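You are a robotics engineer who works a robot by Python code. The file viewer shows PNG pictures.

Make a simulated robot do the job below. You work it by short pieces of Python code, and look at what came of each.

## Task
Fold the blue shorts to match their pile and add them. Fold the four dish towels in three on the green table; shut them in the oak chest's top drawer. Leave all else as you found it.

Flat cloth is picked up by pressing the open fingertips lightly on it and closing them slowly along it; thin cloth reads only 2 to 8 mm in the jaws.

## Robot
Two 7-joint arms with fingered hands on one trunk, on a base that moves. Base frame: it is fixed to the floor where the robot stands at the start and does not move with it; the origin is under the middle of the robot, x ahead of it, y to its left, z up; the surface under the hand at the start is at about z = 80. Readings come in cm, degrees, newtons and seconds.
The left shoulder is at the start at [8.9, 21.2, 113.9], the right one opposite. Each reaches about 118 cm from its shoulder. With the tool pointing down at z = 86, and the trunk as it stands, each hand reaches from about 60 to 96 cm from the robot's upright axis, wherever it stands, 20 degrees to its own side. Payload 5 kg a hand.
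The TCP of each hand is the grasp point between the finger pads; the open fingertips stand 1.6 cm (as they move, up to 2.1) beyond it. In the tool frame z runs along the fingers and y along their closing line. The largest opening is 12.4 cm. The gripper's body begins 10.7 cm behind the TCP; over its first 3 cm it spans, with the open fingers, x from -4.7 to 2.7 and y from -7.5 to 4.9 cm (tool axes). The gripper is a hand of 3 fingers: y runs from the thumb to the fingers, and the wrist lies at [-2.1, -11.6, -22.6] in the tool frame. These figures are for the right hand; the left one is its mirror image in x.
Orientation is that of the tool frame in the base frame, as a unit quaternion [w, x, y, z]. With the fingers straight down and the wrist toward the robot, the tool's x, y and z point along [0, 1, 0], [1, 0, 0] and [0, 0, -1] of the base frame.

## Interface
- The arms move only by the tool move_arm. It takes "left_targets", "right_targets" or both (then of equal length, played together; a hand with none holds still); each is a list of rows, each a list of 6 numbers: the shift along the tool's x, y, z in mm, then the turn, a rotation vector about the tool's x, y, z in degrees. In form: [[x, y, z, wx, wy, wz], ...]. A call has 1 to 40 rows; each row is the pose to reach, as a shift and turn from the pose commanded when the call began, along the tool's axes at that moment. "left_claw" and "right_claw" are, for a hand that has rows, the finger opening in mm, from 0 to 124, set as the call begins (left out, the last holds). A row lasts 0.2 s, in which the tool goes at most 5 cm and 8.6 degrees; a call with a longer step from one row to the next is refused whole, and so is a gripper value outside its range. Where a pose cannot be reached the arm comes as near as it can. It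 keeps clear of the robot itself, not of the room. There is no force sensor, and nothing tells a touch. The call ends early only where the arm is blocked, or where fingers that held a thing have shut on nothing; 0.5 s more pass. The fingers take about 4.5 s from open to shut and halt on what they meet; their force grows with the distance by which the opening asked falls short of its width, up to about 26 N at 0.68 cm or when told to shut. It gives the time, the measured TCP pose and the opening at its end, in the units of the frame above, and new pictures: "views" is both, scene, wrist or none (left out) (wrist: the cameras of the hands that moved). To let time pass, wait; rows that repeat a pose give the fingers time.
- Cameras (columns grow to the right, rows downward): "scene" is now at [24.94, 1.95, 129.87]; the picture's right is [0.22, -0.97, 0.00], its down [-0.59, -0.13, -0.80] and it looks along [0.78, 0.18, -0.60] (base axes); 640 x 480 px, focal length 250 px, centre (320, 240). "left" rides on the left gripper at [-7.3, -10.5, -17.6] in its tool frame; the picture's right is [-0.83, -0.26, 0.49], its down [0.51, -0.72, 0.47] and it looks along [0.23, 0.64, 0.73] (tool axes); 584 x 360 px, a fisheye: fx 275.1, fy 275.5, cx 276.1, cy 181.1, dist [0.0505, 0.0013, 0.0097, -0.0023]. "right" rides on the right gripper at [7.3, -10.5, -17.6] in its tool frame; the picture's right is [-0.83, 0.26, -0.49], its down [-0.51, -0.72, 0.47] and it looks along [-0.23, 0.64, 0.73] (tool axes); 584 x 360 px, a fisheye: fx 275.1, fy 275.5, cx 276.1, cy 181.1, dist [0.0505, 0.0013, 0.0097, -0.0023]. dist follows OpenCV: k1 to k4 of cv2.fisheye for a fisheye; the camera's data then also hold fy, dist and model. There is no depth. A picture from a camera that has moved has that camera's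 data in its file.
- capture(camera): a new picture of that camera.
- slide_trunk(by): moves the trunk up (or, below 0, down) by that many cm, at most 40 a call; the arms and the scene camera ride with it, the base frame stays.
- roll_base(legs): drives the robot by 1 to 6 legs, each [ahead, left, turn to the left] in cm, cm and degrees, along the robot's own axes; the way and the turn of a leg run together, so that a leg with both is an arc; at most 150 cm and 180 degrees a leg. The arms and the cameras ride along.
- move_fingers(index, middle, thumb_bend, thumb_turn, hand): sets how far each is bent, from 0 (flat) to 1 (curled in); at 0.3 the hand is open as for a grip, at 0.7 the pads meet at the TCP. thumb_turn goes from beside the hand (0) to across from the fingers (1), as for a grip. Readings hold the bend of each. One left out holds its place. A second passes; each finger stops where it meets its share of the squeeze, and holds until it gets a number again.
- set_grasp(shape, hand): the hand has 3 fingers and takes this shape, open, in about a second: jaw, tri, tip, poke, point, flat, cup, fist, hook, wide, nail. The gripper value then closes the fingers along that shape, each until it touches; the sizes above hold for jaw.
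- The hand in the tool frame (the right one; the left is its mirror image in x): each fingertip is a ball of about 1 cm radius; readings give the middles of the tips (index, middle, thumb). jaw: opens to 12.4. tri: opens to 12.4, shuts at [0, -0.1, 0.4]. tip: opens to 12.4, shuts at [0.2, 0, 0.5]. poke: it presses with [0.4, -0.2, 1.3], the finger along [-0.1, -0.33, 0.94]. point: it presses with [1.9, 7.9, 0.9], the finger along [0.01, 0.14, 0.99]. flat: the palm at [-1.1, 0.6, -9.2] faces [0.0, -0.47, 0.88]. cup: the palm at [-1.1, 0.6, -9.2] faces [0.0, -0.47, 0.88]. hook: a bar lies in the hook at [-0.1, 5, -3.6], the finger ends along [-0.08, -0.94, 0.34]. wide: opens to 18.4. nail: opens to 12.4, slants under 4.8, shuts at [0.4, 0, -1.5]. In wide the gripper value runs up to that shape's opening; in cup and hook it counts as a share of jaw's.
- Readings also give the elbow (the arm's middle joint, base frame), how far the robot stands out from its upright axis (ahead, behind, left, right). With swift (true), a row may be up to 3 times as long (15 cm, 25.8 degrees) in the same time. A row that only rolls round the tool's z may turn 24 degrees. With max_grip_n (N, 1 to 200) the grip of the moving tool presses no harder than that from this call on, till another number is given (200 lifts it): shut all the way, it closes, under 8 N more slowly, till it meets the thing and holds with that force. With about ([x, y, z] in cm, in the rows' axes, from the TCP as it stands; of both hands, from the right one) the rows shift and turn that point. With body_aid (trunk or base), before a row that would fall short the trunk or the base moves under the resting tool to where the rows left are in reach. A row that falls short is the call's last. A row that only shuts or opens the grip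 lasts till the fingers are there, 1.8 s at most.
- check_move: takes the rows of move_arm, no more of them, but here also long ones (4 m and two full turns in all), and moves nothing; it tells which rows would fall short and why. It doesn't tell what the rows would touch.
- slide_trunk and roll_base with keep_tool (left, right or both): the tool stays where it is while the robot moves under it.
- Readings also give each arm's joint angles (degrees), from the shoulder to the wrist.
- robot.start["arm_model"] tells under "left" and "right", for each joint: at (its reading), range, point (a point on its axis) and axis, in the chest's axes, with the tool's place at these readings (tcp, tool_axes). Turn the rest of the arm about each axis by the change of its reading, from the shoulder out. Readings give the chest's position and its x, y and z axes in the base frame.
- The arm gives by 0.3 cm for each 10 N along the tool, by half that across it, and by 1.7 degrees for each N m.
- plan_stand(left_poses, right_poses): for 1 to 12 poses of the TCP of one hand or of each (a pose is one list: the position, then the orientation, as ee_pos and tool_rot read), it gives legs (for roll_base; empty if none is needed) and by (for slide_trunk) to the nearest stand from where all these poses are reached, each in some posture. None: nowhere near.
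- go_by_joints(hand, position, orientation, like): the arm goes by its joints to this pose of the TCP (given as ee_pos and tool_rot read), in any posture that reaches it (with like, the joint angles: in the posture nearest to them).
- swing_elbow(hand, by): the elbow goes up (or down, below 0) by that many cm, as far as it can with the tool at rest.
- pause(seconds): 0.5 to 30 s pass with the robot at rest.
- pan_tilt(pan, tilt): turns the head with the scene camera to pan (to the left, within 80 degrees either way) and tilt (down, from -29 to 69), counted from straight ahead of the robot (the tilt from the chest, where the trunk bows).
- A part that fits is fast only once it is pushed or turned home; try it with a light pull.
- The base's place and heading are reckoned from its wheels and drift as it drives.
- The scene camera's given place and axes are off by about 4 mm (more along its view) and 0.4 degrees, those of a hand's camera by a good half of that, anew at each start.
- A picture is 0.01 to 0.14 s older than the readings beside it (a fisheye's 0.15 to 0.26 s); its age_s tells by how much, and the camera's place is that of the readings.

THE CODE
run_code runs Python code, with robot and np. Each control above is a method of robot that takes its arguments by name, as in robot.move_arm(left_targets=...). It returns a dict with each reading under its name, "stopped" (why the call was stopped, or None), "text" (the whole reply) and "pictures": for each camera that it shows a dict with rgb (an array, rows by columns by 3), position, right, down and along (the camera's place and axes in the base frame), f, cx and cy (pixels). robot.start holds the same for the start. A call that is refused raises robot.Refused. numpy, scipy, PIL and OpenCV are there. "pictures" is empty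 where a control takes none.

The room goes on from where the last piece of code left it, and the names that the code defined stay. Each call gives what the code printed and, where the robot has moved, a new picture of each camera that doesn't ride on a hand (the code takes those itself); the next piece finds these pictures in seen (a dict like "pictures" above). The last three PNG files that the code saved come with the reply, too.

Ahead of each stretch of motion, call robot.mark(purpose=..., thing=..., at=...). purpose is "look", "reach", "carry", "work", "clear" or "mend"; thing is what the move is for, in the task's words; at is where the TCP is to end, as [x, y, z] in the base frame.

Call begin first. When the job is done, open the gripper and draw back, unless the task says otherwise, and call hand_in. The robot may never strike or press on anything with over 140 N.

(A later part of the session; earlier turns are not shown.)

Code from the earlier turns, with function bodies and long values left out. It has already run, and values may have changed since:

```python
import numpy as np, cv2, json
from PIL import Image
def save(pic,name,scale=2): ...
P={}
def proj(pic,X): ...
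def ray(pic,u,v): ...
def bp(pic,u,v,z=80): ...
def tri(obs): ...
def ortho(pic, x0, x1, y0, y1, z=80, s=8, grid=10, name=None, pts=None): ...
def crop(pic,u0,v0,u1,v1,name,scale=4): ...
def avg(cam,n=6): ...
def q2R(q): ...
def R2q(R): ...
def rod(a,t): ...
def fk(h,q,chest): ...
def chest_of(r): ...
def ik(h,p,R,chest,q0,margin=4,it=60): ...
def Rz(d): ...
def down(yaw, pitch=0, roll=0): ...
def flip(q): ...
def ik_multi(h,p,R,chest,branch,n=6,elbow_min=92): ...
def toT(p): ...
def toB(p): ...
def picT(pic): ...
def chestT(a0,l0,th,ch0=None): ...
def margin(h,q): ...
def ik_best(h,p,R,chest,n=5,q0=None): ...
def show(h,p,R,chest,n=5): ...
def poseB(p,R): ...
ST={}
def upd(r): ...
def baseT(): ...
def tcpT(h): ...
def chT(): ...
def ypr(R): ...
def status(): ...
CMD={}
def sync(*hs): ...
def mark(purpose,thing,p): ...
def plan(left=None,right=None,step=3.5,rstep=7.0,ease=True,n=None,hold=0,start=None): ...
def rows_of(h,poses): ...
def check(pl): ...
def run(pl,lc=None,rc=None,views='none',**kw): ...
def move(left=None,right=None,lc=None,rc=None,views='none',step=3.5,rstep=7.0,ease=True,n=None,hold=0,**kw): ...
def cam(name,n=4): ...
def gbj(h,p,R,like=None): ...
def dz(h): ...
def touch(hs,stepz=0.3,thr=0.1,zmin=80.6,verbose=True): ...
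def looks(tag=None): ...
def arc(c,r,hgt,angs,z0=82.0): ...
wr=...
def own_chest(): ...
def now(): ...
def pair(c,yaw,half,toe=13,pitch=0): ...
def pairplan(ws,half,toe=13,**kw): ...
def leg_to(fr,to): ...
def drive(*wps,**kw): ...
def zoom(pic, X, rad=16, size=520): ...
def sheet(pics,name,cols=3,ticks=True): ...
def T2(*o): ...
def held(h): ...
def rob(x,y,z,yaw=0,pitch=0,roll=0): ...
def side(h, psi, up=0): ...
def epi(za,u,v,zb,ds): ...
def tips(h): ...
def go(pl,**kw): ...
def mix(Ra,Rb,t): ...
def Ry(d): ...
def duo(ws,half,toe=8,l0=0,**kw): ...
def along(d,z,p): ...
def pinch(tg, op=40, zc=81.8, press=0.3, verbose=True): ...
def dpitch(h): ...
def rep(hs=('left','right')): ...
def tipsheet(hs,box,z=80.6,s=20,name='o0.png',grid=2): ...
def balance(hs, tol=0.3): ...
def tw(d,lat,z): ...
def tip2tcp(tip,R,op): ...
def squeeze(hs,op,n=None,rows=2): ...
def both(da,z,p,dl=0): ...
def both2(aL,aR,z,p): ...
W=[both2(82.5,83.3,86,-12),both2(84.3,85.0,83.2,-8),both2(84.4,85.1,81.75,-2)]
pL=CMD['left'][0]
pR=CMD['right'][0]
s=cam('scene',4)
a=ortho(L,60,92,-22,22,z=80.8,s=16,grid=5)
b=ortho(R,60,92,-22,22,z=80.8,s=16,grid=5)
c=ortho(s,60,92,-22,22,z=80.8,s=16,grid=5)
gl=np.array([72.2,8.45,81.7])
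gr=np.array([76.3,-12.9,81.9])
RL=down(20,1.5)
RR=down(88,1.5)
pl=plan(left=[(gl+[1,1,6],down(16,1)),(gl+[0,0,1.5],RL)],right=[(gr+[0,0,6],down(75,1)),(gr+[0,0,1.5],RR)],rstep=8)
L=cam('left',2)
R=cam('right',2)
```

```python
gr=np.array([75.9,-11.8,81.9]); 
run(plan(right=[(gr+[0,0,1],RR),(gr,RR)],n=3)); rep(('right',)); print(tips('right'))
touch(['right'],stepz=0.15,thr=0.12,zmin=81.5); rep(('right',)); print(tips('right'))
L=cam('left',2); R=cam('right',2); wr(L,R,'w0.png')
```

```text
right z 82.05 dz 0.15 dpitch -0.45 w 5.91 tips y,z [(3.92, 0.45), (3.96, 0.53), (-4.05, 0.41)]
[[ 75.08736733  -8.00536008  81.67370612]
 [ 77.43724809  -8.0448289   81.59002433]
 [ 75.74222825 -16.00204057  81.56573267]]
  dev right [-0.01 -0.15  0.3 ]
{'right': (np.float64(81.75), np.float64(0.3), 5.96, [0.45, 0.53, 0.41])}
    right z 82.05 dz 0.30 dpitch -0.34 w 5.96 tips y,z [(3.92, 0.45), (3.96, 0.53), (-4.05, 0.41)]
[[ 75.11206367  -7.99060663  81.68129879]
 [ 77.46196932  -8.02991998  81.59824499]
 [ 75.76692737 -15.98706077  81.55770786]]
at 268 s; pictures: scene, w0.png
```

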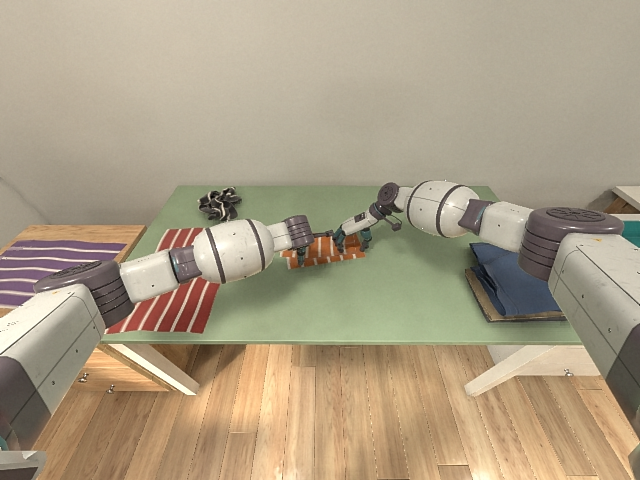

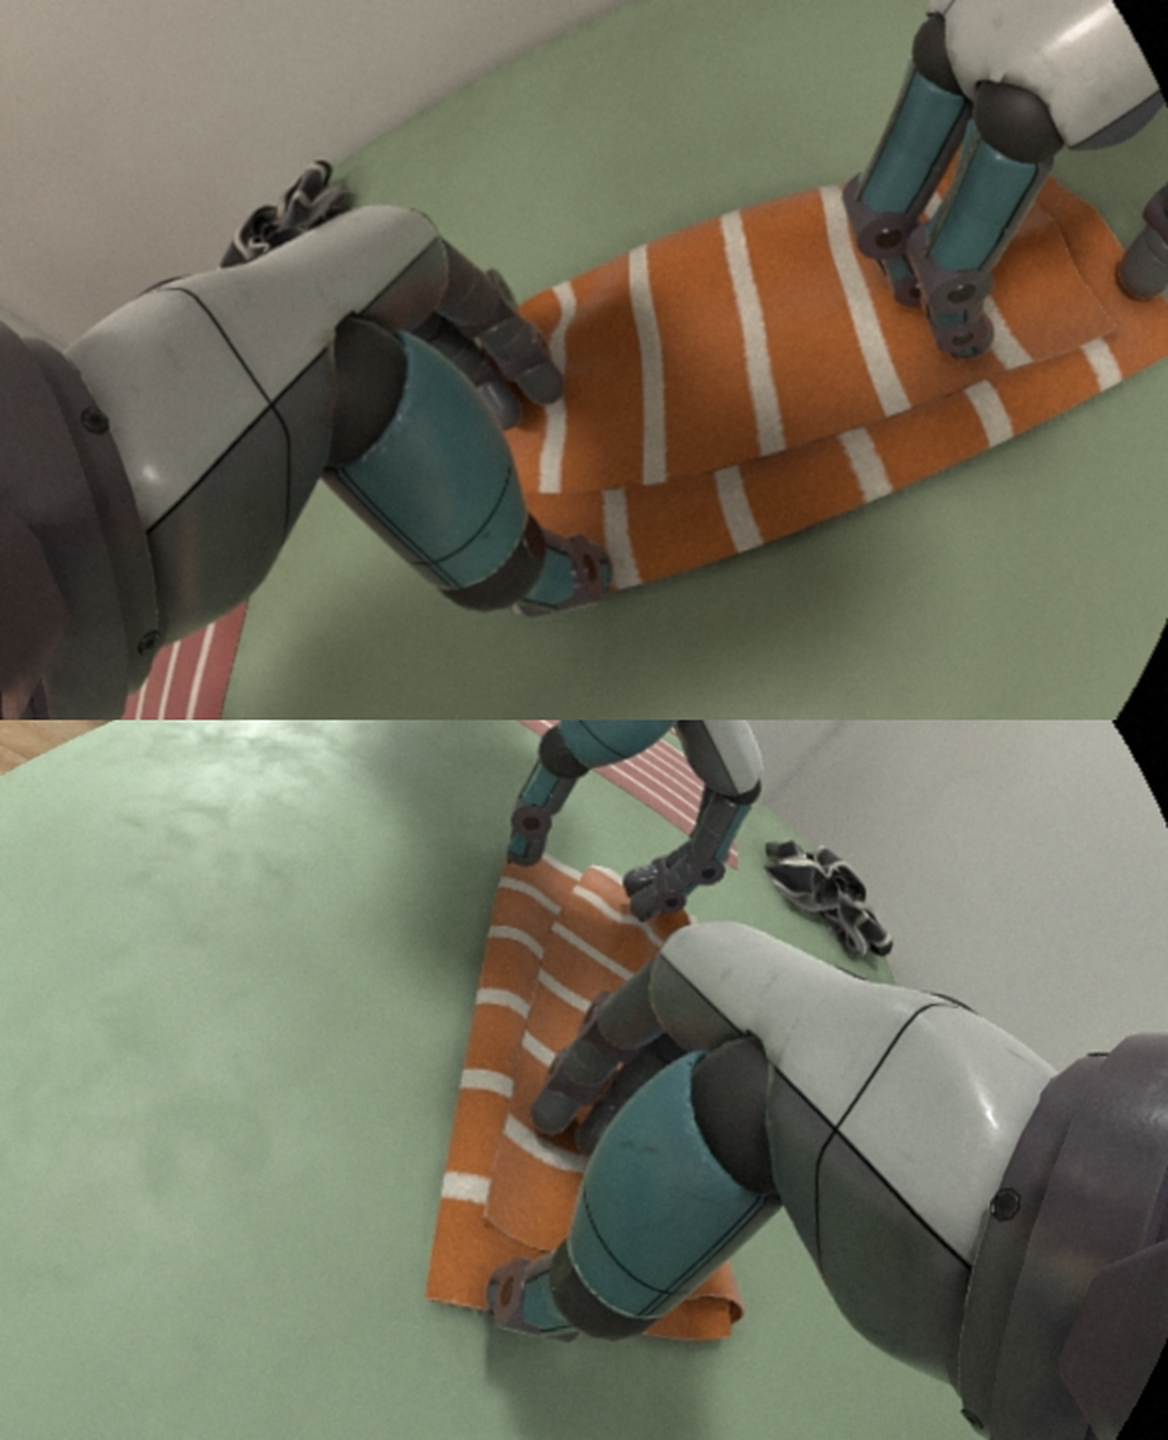

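```python
r=upd(robot.move_fingers(index=0.65,middle=0.65,hand='right')); rep(('right',)); print(tips('right'),ST['right_bend'])
L=cam('left',2); R=cam('right',2); wr(L,R,'w0.png')
```

```text
right z 82.09 dz 0.34 dpitch -0.11 w 4.48 tips y,z [(1.96, 0.59), (1.75, 0.54), (-4.03, 0.41)]
[[ 75.13290864  -9.76719121  81.54882154]
 [ 77.58423087 -10.0629257   81.59077931]
 [ 75.71613815 -15.78344637  81.58224584]] [0.64, 0.65, 0.57, 1.0]
at 269 s; pictures: scene, w0.png
```

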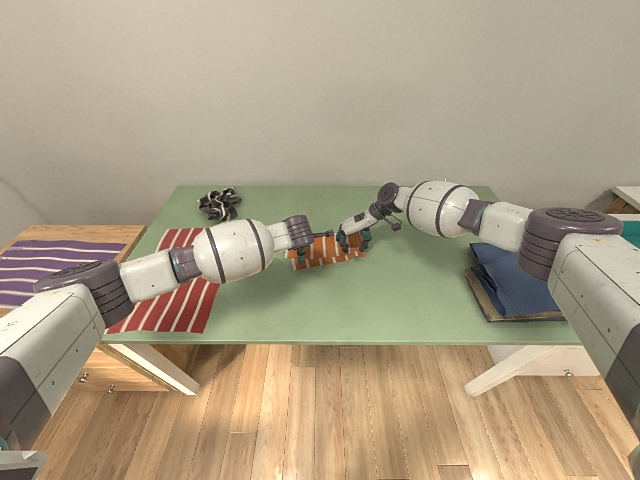

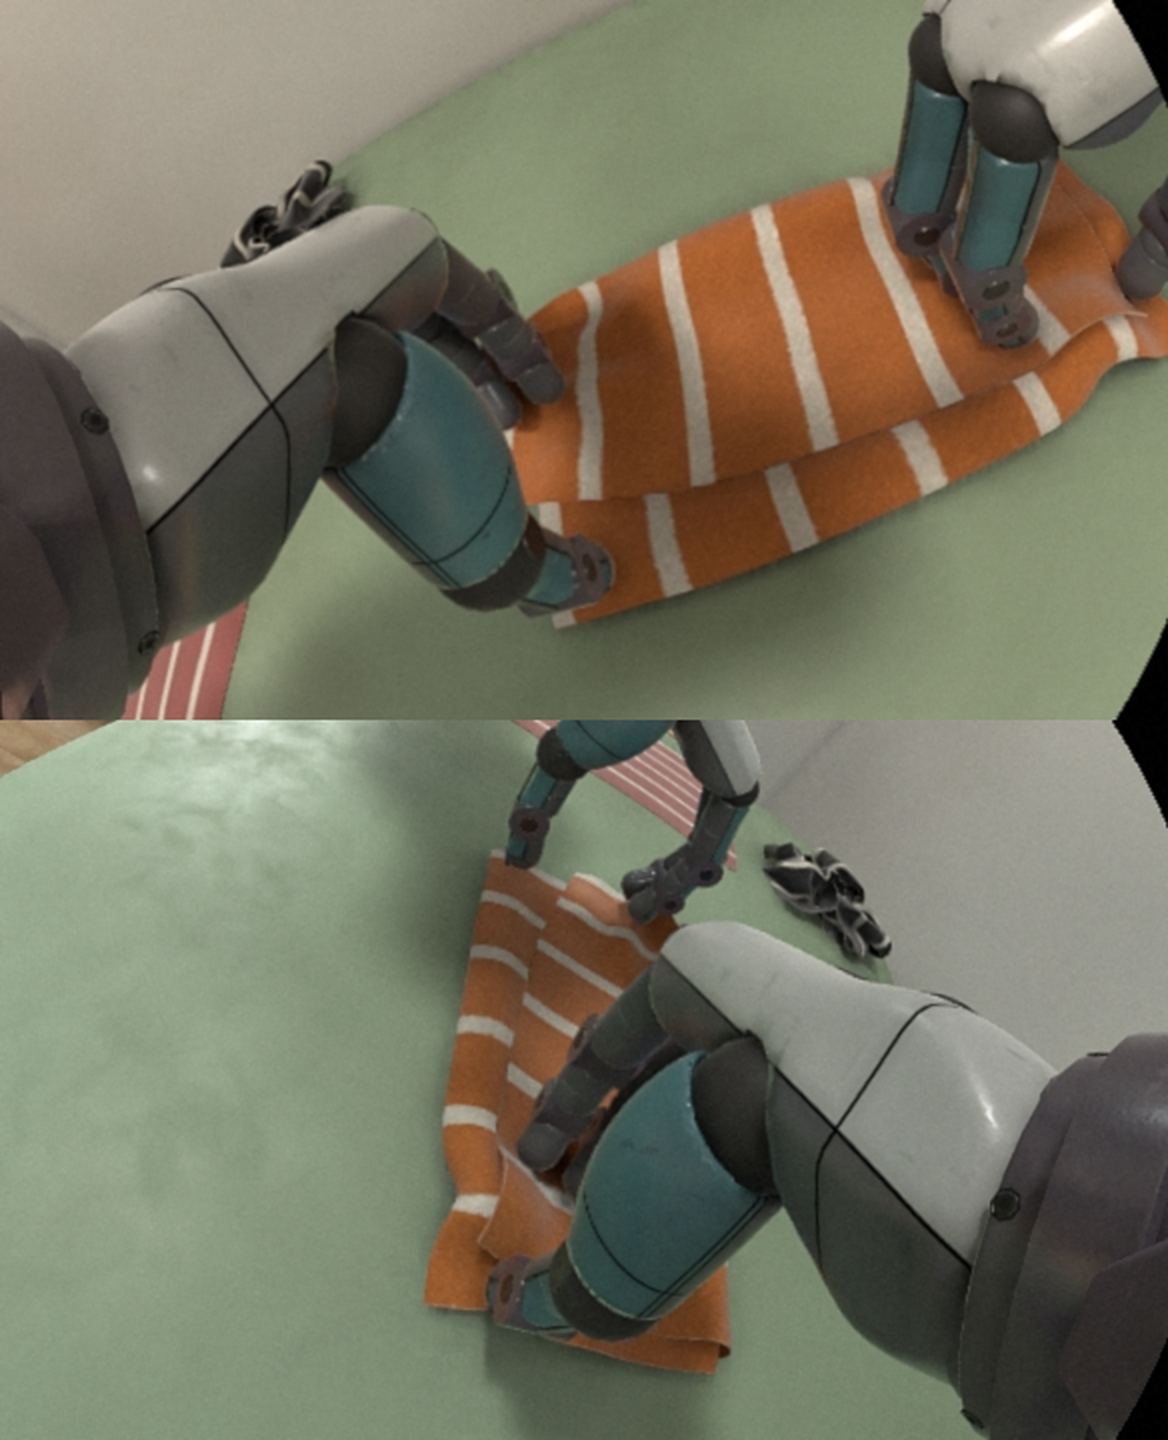

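```python
r=upd(robot.move_fingers(thumb_bend=0.42,hand='right')); rep(('right',)); print(tips('right'),ST['right_bend'])
L=cam('left',3); R=cam('right',3); s=cam('scene',3)
a=ortho(L,60,92,-22,22,z=80.7,s=16,grid=5); b=ortho(R,60,92,-22,22,z=80.7,s=16,grid=5); c=ortho(s,60,92,-22,22,z=80.7,s=16,grid=5)
Image.fromarray(np.vstack([a,b,c])).save('o1.png'); wr(L,R,'w0.png')
```

```text
right z 82.07 dz 0.32 dpitch 0.13 w 5.76 tips y,z [(1.87, 0.46), (1.75, 0.54), (-5.28, 0.36)]
[[ 75.07492188  -9.83489691  81.66593882]
 [ 77.57915156 -10.03885535  81.57574657]
 [ 75.92796526 -17.01844746  81.55908183]] [0.64, 0.65, 0.46, 1.0]
at 270 s; pictures: scene, o1.png, w0.png
```

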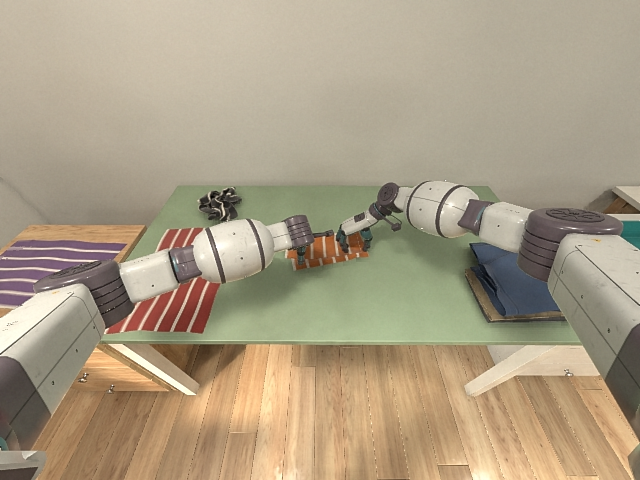

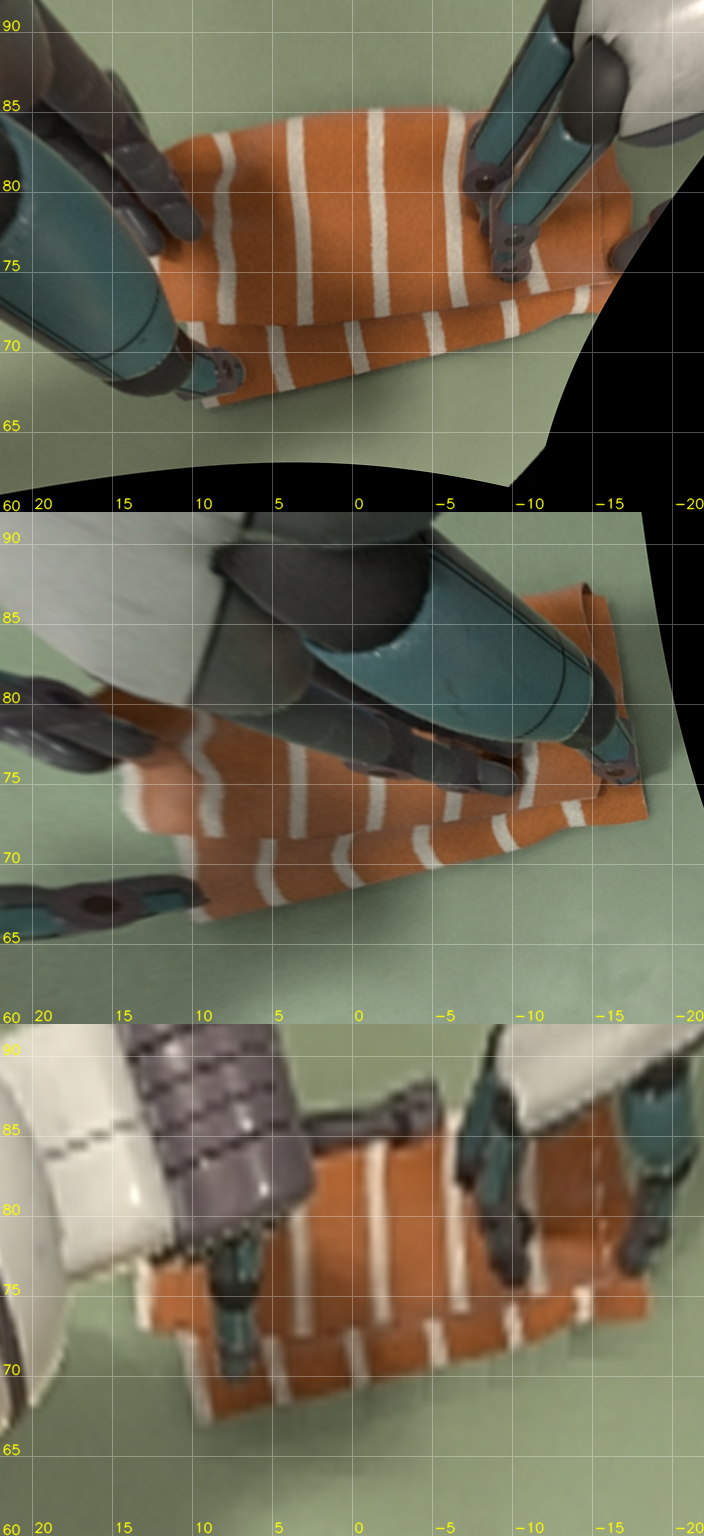

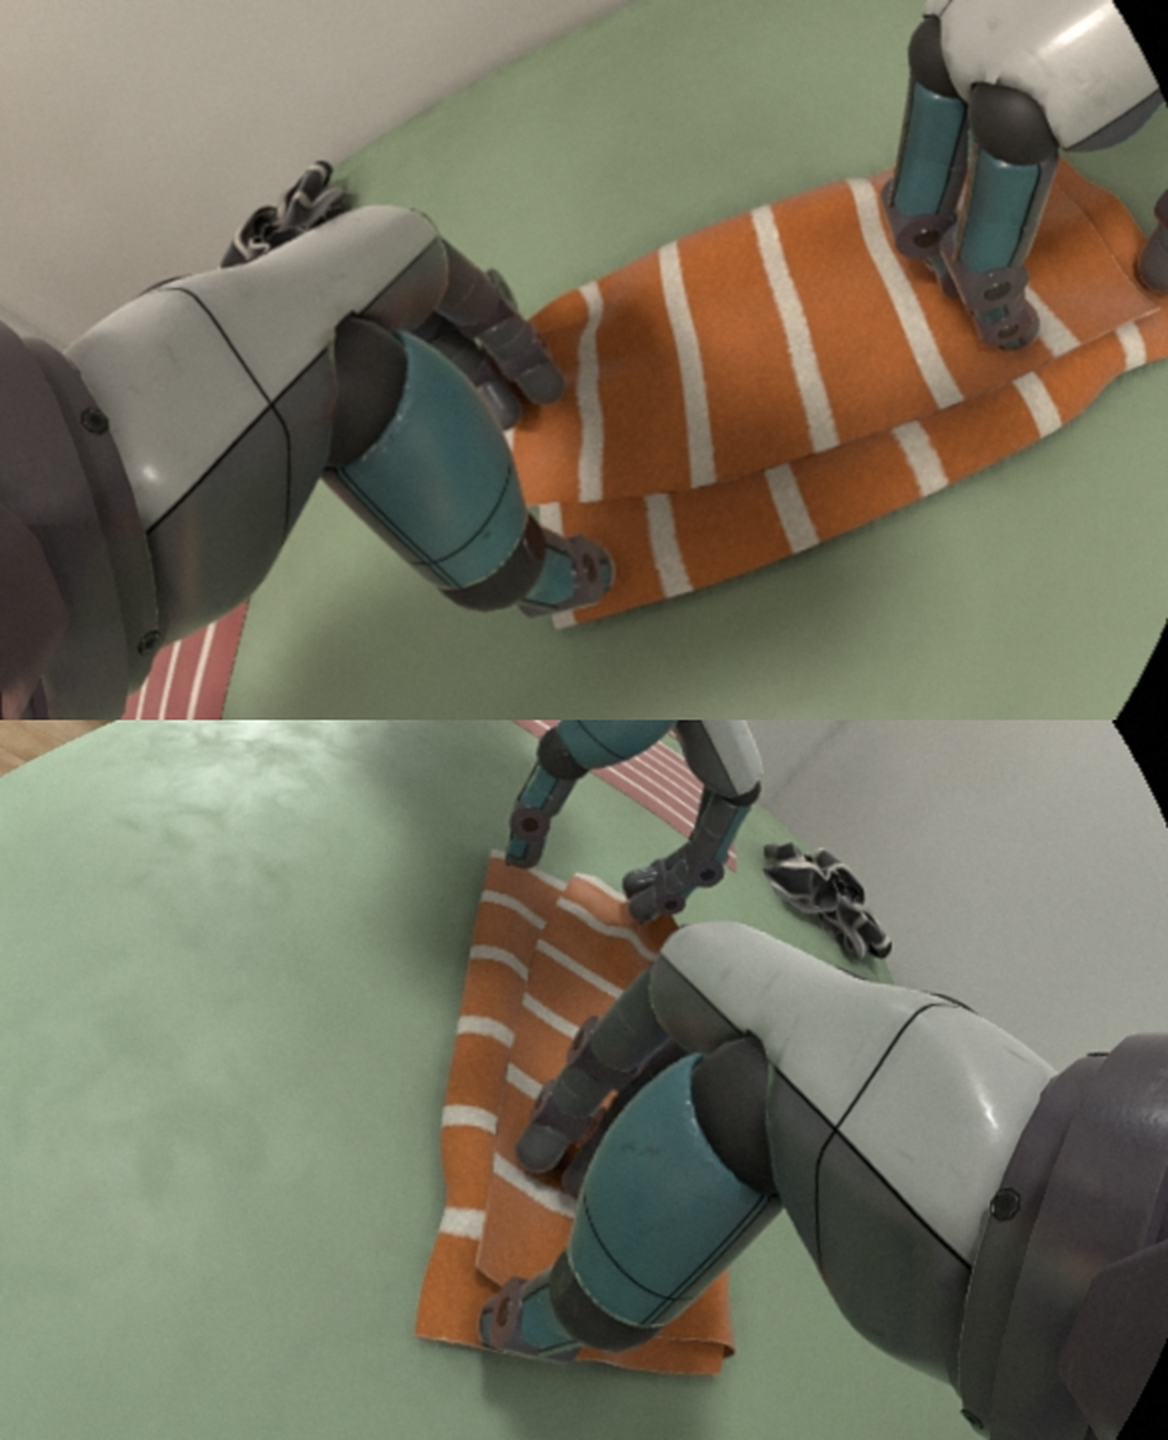

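```python
th=np.array(ST['left_fingertips'][2]); print(th)
RL=down(14,14)
def at_thumb(p,R,th=th): return (np.array(p,float)-R@th,R)
mark('mend','orange dish towel',at_thumb((73.2,12.0,81.1),RL)[0])
print(go(plan(left=[at_thumb((71,10,83.6),down(17,7)),at_thumb((73.2,12.0,82.6),RL),at_thumb((73.2,12.0,81.15),RL)],step=1.5))); rep(('left',)); print(tips('left'))
L=cam('left',2); R=cam('right',2); wr(L,R,'w0.png')
```

```text
[-0.06 -4.3   0.34]
True
    left z 82.69 dz 0.17 dpitch 0.05 w 6.39 tips y,z [(4.17, 0.49), (4.18, 0.51), (-4.33, 0.28)]
[[81.35864572 13.28800618 83.22607391]
 [80.78201    15.62807228 83.21258776]
 [73.12576956 12.00345096 81.36686228]]
at 272 s; pictures: scene, w0.png
```

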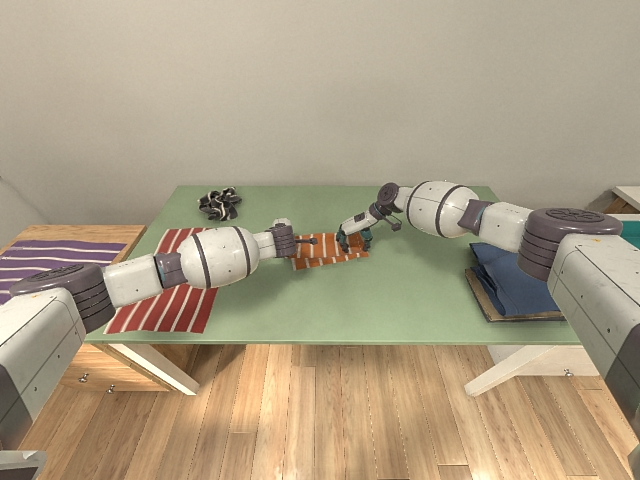

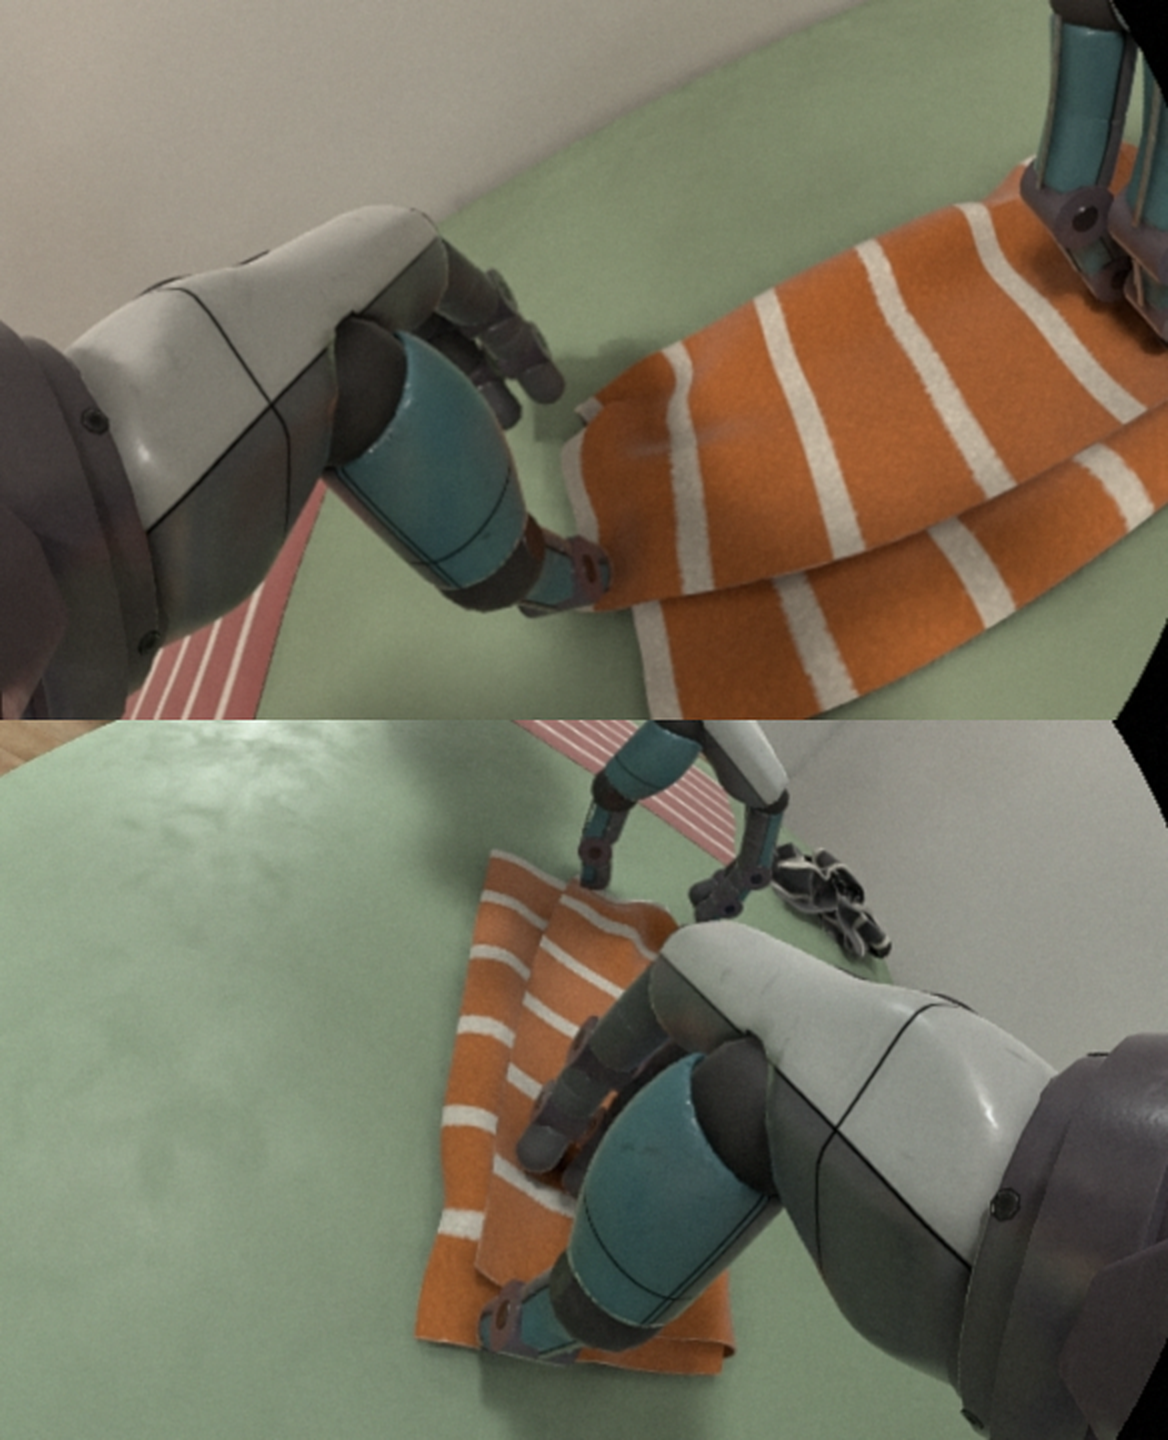

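```python
print(go(plan(left=[at_thumb((70.8,11.5,81.1),RL),at_thumb((68.6,10.8,81.1),RL)],step=1.0))); rep(); print(tips('left'))
L=cam('left',3); R=cam('right',3); s=cam('scene',3)
a=ortho(L,60,92,-22,22,z=80.7,s=16,grid=5); b=ortho(R,60,92,-22,22,z=80.7,s=16,grid=5)
Image.fromarray(np.vstack([a,b])).save('o1.png'); wr(L,R,'w0.png')
```

```text
dev left [0.03 0.01 0.26]
True
    left z 82.73 dz 0.26 dpitch -0.11 w 6.54 tips y,z [(4.17, 0.49), (4.18, 0.51), (-4.41, 0.36)]
    right z 82.07 dz 0.32 dpitch 0.01 w 5.76 tips y,z [(1.87, 0.46), (1.75, 0.54), (-5.41, 0.36)]
[[76.82113282 12.08767203 83.25341072]
 [76.24190889 14.4271064  83.24130769]
 [68.51513813 10.82813474 81.32216294]]
at 274 s; pictures: scene, o1.png, w0.png
```

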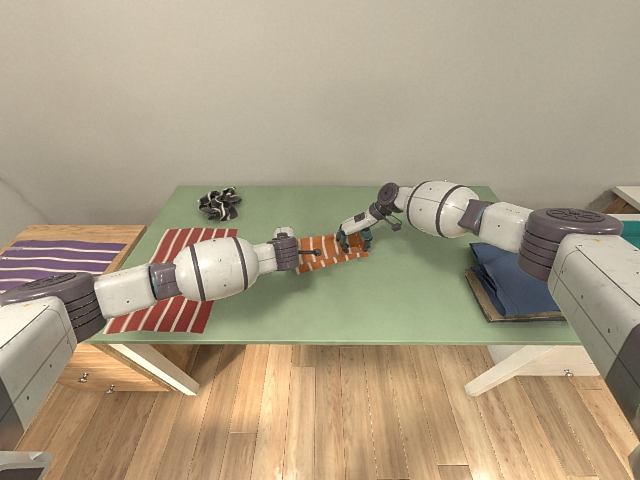

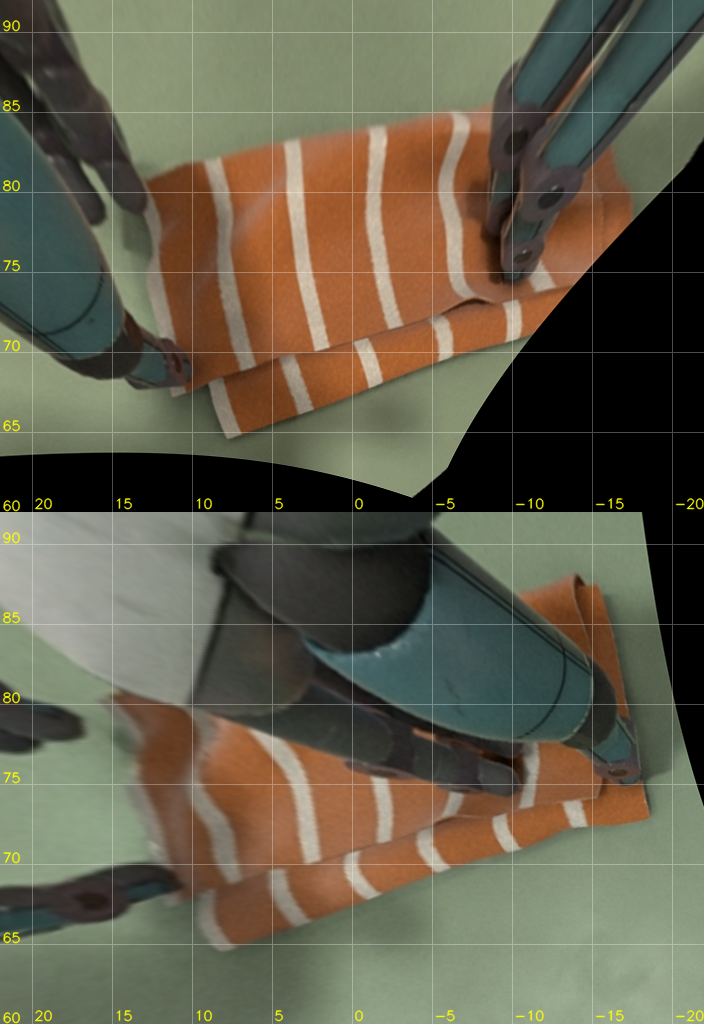

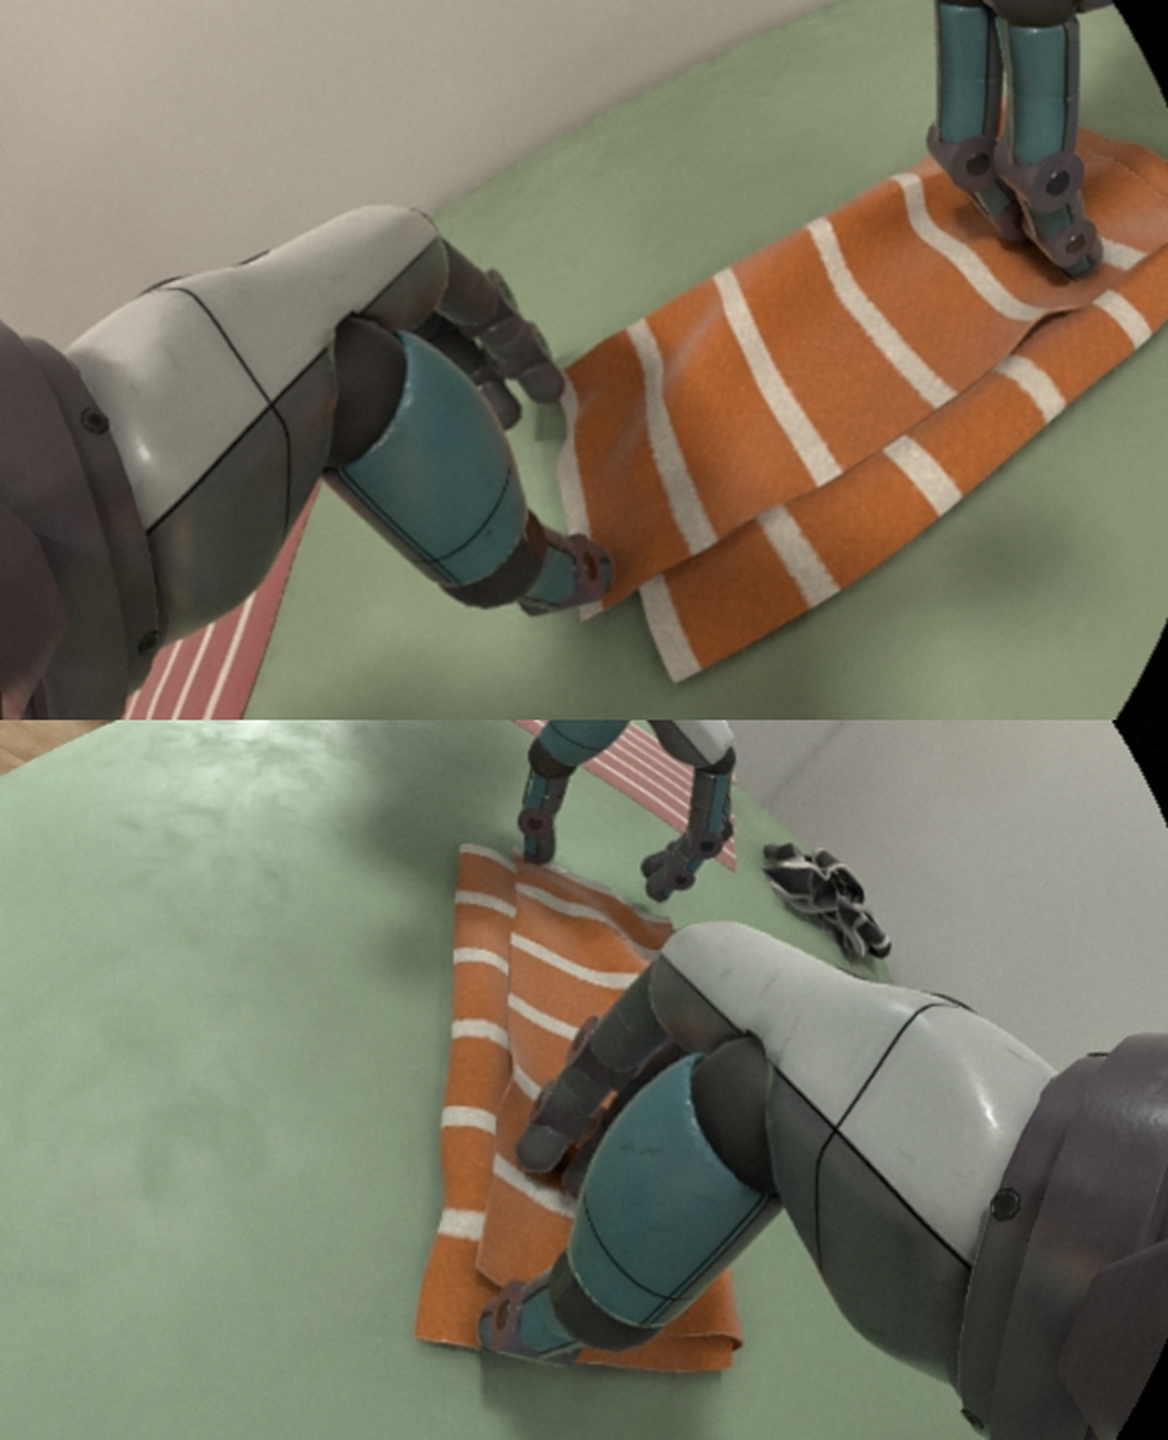

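```python
RL2=down(18,14)
fm=np.mean(np.array(ST['right_fingertips'][:2]),0); pr,Rr=CMD['right']; fw=pr+Rr@fm
RR2=down(88,-6)
def at_fing(p,R): return (np.array(p,float)-R@fm,R)
print(fw)
go(plan(left=[at_thumb((68.4,10.6,82.8),RL),at_thumb((66.4,6.2,83.0),RL2),at_thumb((66.2,6.0,81.2),RL2)],right=[at_fing(fw+[0,0,.05],down(88,-1)),at_fing(fw+[0,0,.1],RR2),at_fing(fw+[0,0,.12],RR2)],step=1.5)); rep(); print(tips('left'),tips('right'))
go(plan(right=[at_fing(fw+[0.1,-2.6,.12],RR2)],step=0.8)); rep()
L=cam('left',3); R=cam('right',3); s=cam('scene',3)
a=ortho(L,60,92,-24,20,z=80.7,s=16,grid=5); b=ortho(R,60,92,-24,20,z=80.7,s=16,grid=5)
Image.fromarray(np.vstack([a,b])).save('o1.png'); wr(L,R,'w0.png')
```

```text
[76.31838697 -9.99103129 81.29755161]
    left z 82.76 dz 0.19 dpitch -0.03 w 6.50 tips y,z [(4.17, 0.49), (4.18, 0.51), (-4.3, 0.41)]
    right z 82.27 dz 0.17 dpitch -0.10 w 5.67 tips y,z [(1.67, 0.43), (1.75, 0.54), (-5.41, 0.36)]
[[74.23292654  7.70037082 83.28802744]
 [73.49853973  9.99584819 83.28030213]
 [66.13809292  5.94831232 81.32413853]] [[ 75.00592539 -10.19713178  81.66726434]
 [ 77.53649625 -10.21116876  81.5431109 ]
 [ 75.92978961 -17.26320572  82.48633333]]
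  dev right [-0.08  0.13  0.21]
    left z 82.78 dz 0.21 dpitch -0.12 w 6.50 tips y,z [(4.17, 0.49), (4.18, 0.51), (-4.35, 0.39)]
    right z 82.31 dz 0.21 dpitch 0.03 w 5.80 tips y,z [(1.77, 0.49), (1.75, 0.54), (-5.41, 0.36)]
at 278 s; pictures: scene, o1.png, w0.png
```

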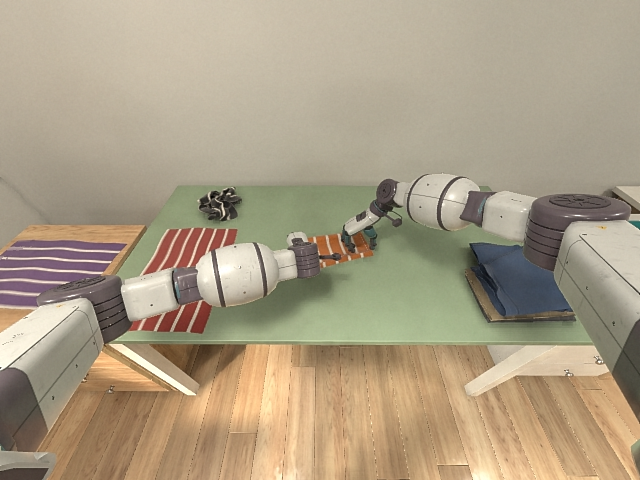

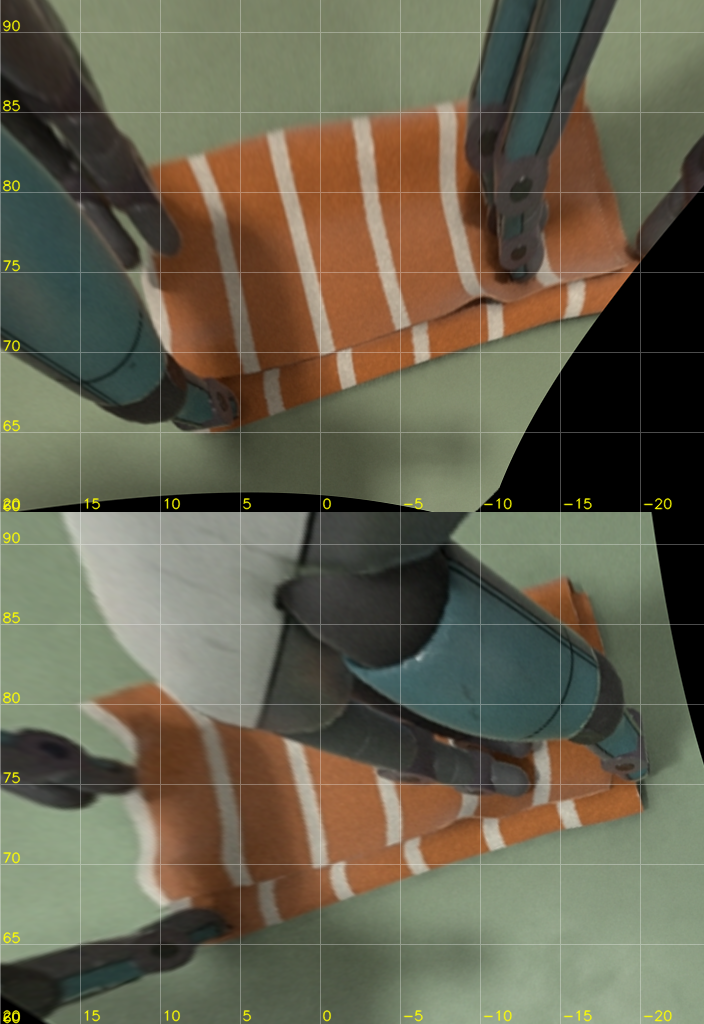

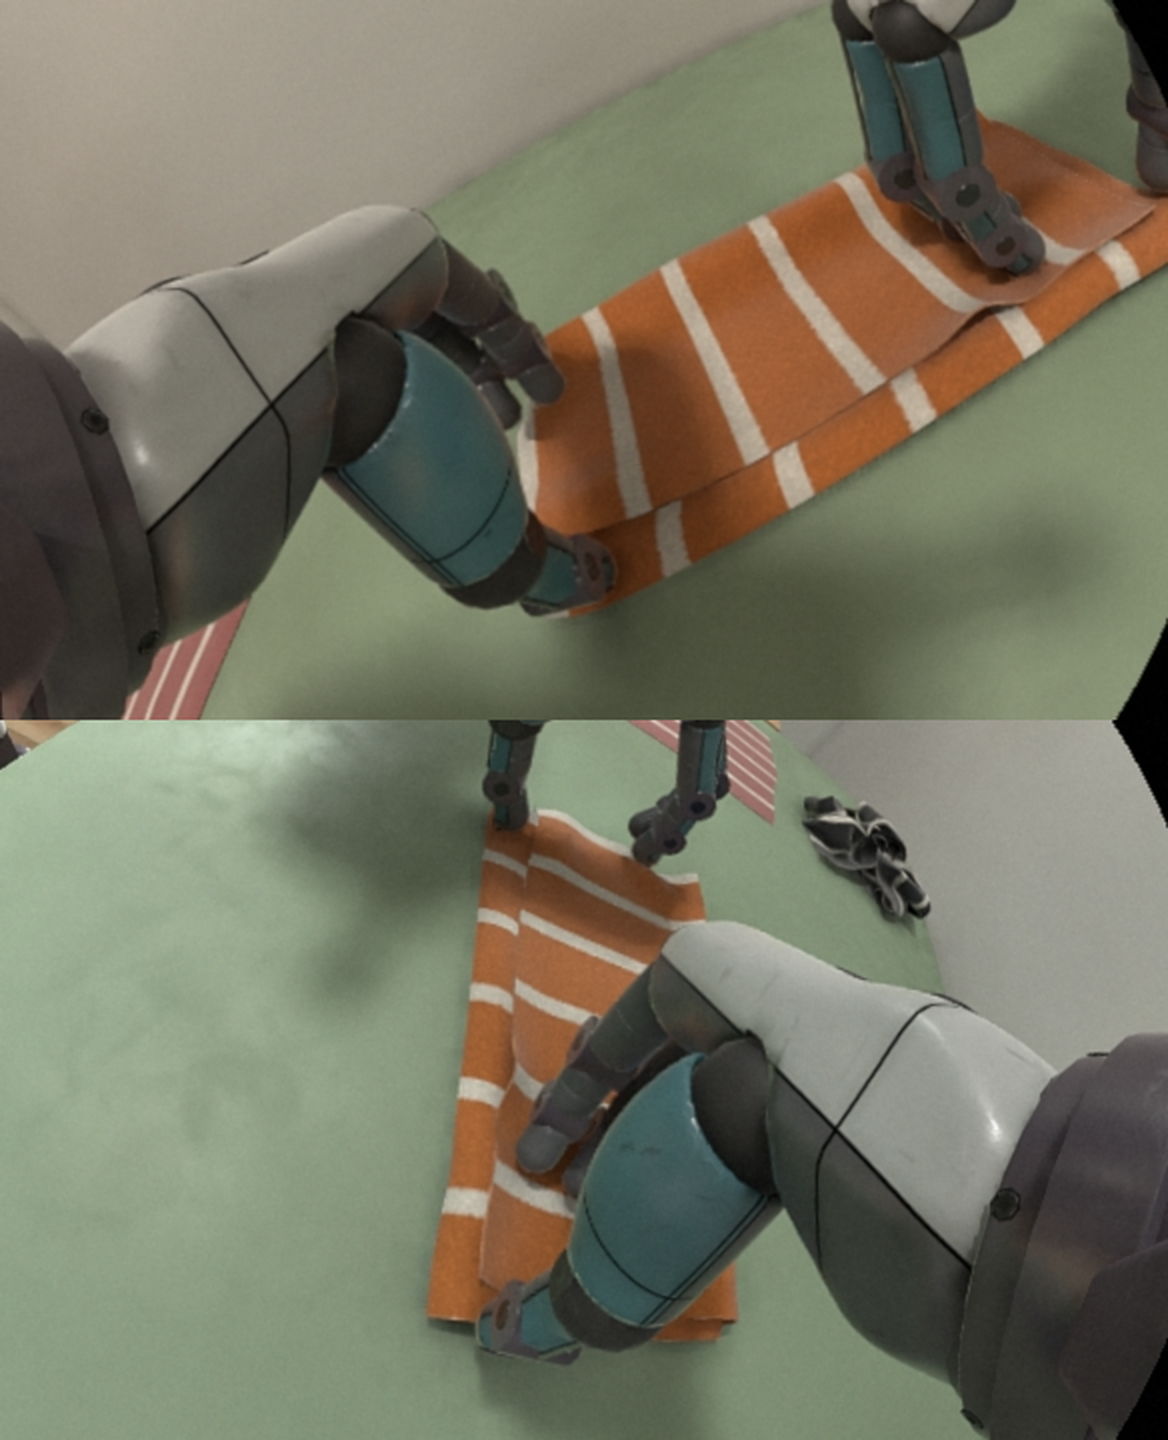

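```python
sync()
pL=CMD['left'][0]; pR=CMD['right'][0]
mark('clear','orange dish towel',(80,12,92))
print(go(plan(left=[pL+[0,0,4],((80,12.2,92),down(-3,0))],right=[(pR+[0,0,4],down(85,-5)),((80,-11.8,92),down(3,0))],rstep=8.4),lc=40,rc=40))
s=cam('scene',4); L=cam('left',3); R=cam('right',3)
a=ortho(L,60,92,-24,20,z=80.8,s=16,grid=5); b=ortho(R,60,92,-24,20,z=80.8,s=16,grid=5); c=ortho(s,60,92,-24,20,z=80.8,s=16,grid=5)
Image.fromarray(np.vstack([a,b,c])).save('o1.png'); ortho(s,38,122,25,80,z=80.3,s=12,grid=5,name='o2.png'); status()
```

```text
True
t 280.6 base [-0.4, 0.2, -0.1] chest [-0.9, -0.1, 137.2] bow 9.8 travel [-55.2, 1.2] stopped None
   left [80.05, 12.24, 91.81] [-3.0, 0.1, -0.2] w 3.97 q [74, 36, -79, 88, 39, -61, 57] elbow [38, 47, 120]
  right [80.05, -11.93, 91.85] [2.9, 0.1, -0.2] w 4.05 q [96, 34, -112, 88, 48, -48, 74] elbow [42, -45, 133]
at 281 s; pictures: scene, o1.png, o2.png
```

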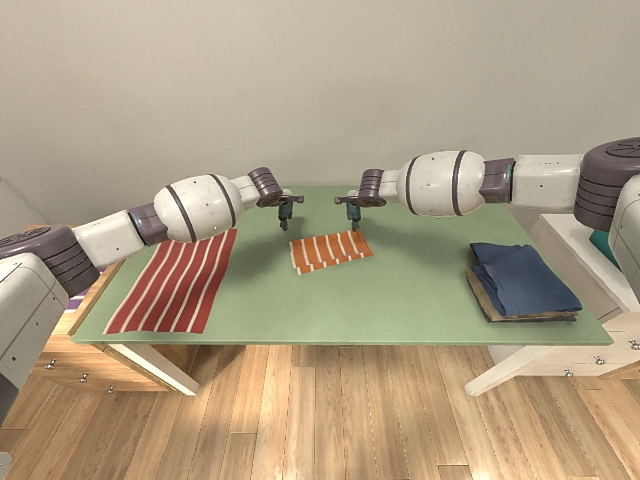

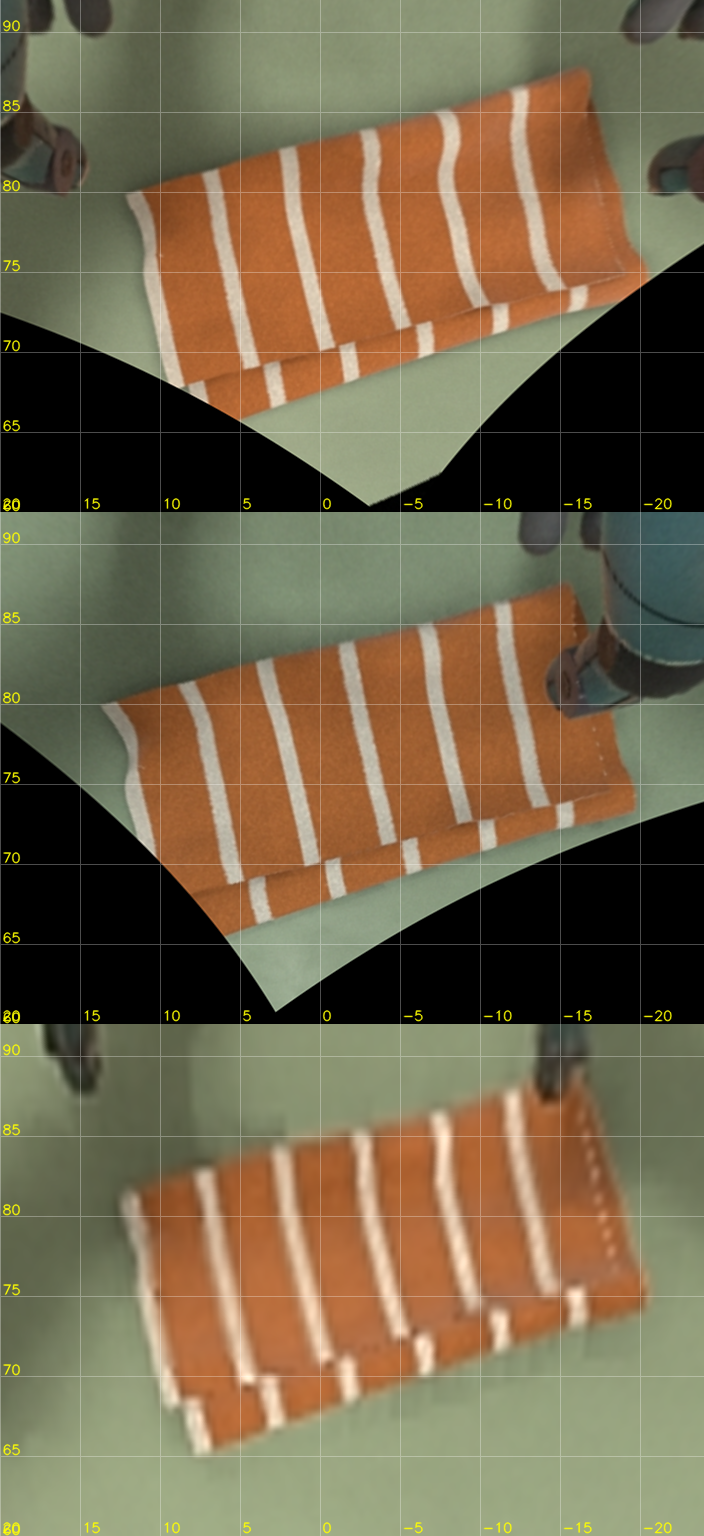

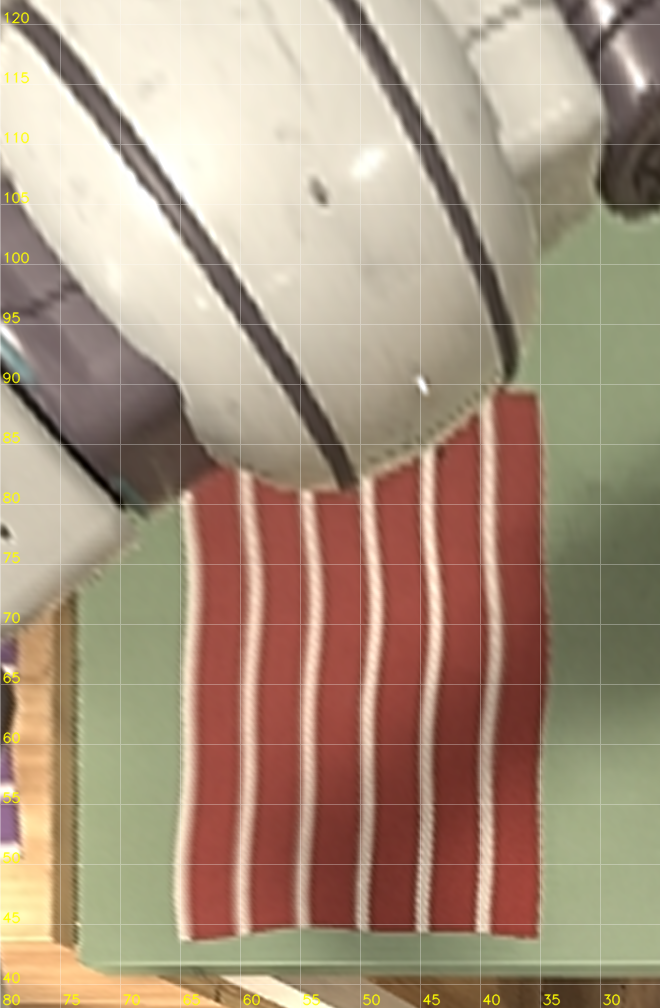

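```python
mark('look','floor beside the oak chest',CMD['left'][0])
upd(robot.pan_tilt(pan=75,tilt=35)); s=cam('scene',3); save(s,'s0.png',2); P['left75']=s
ortho(s,-120,130,0,300,z=0,s=3.5,grid=20,name='o1.png');
```

```text
at 282 s; pictures: scene, s0.png, o1.png
```

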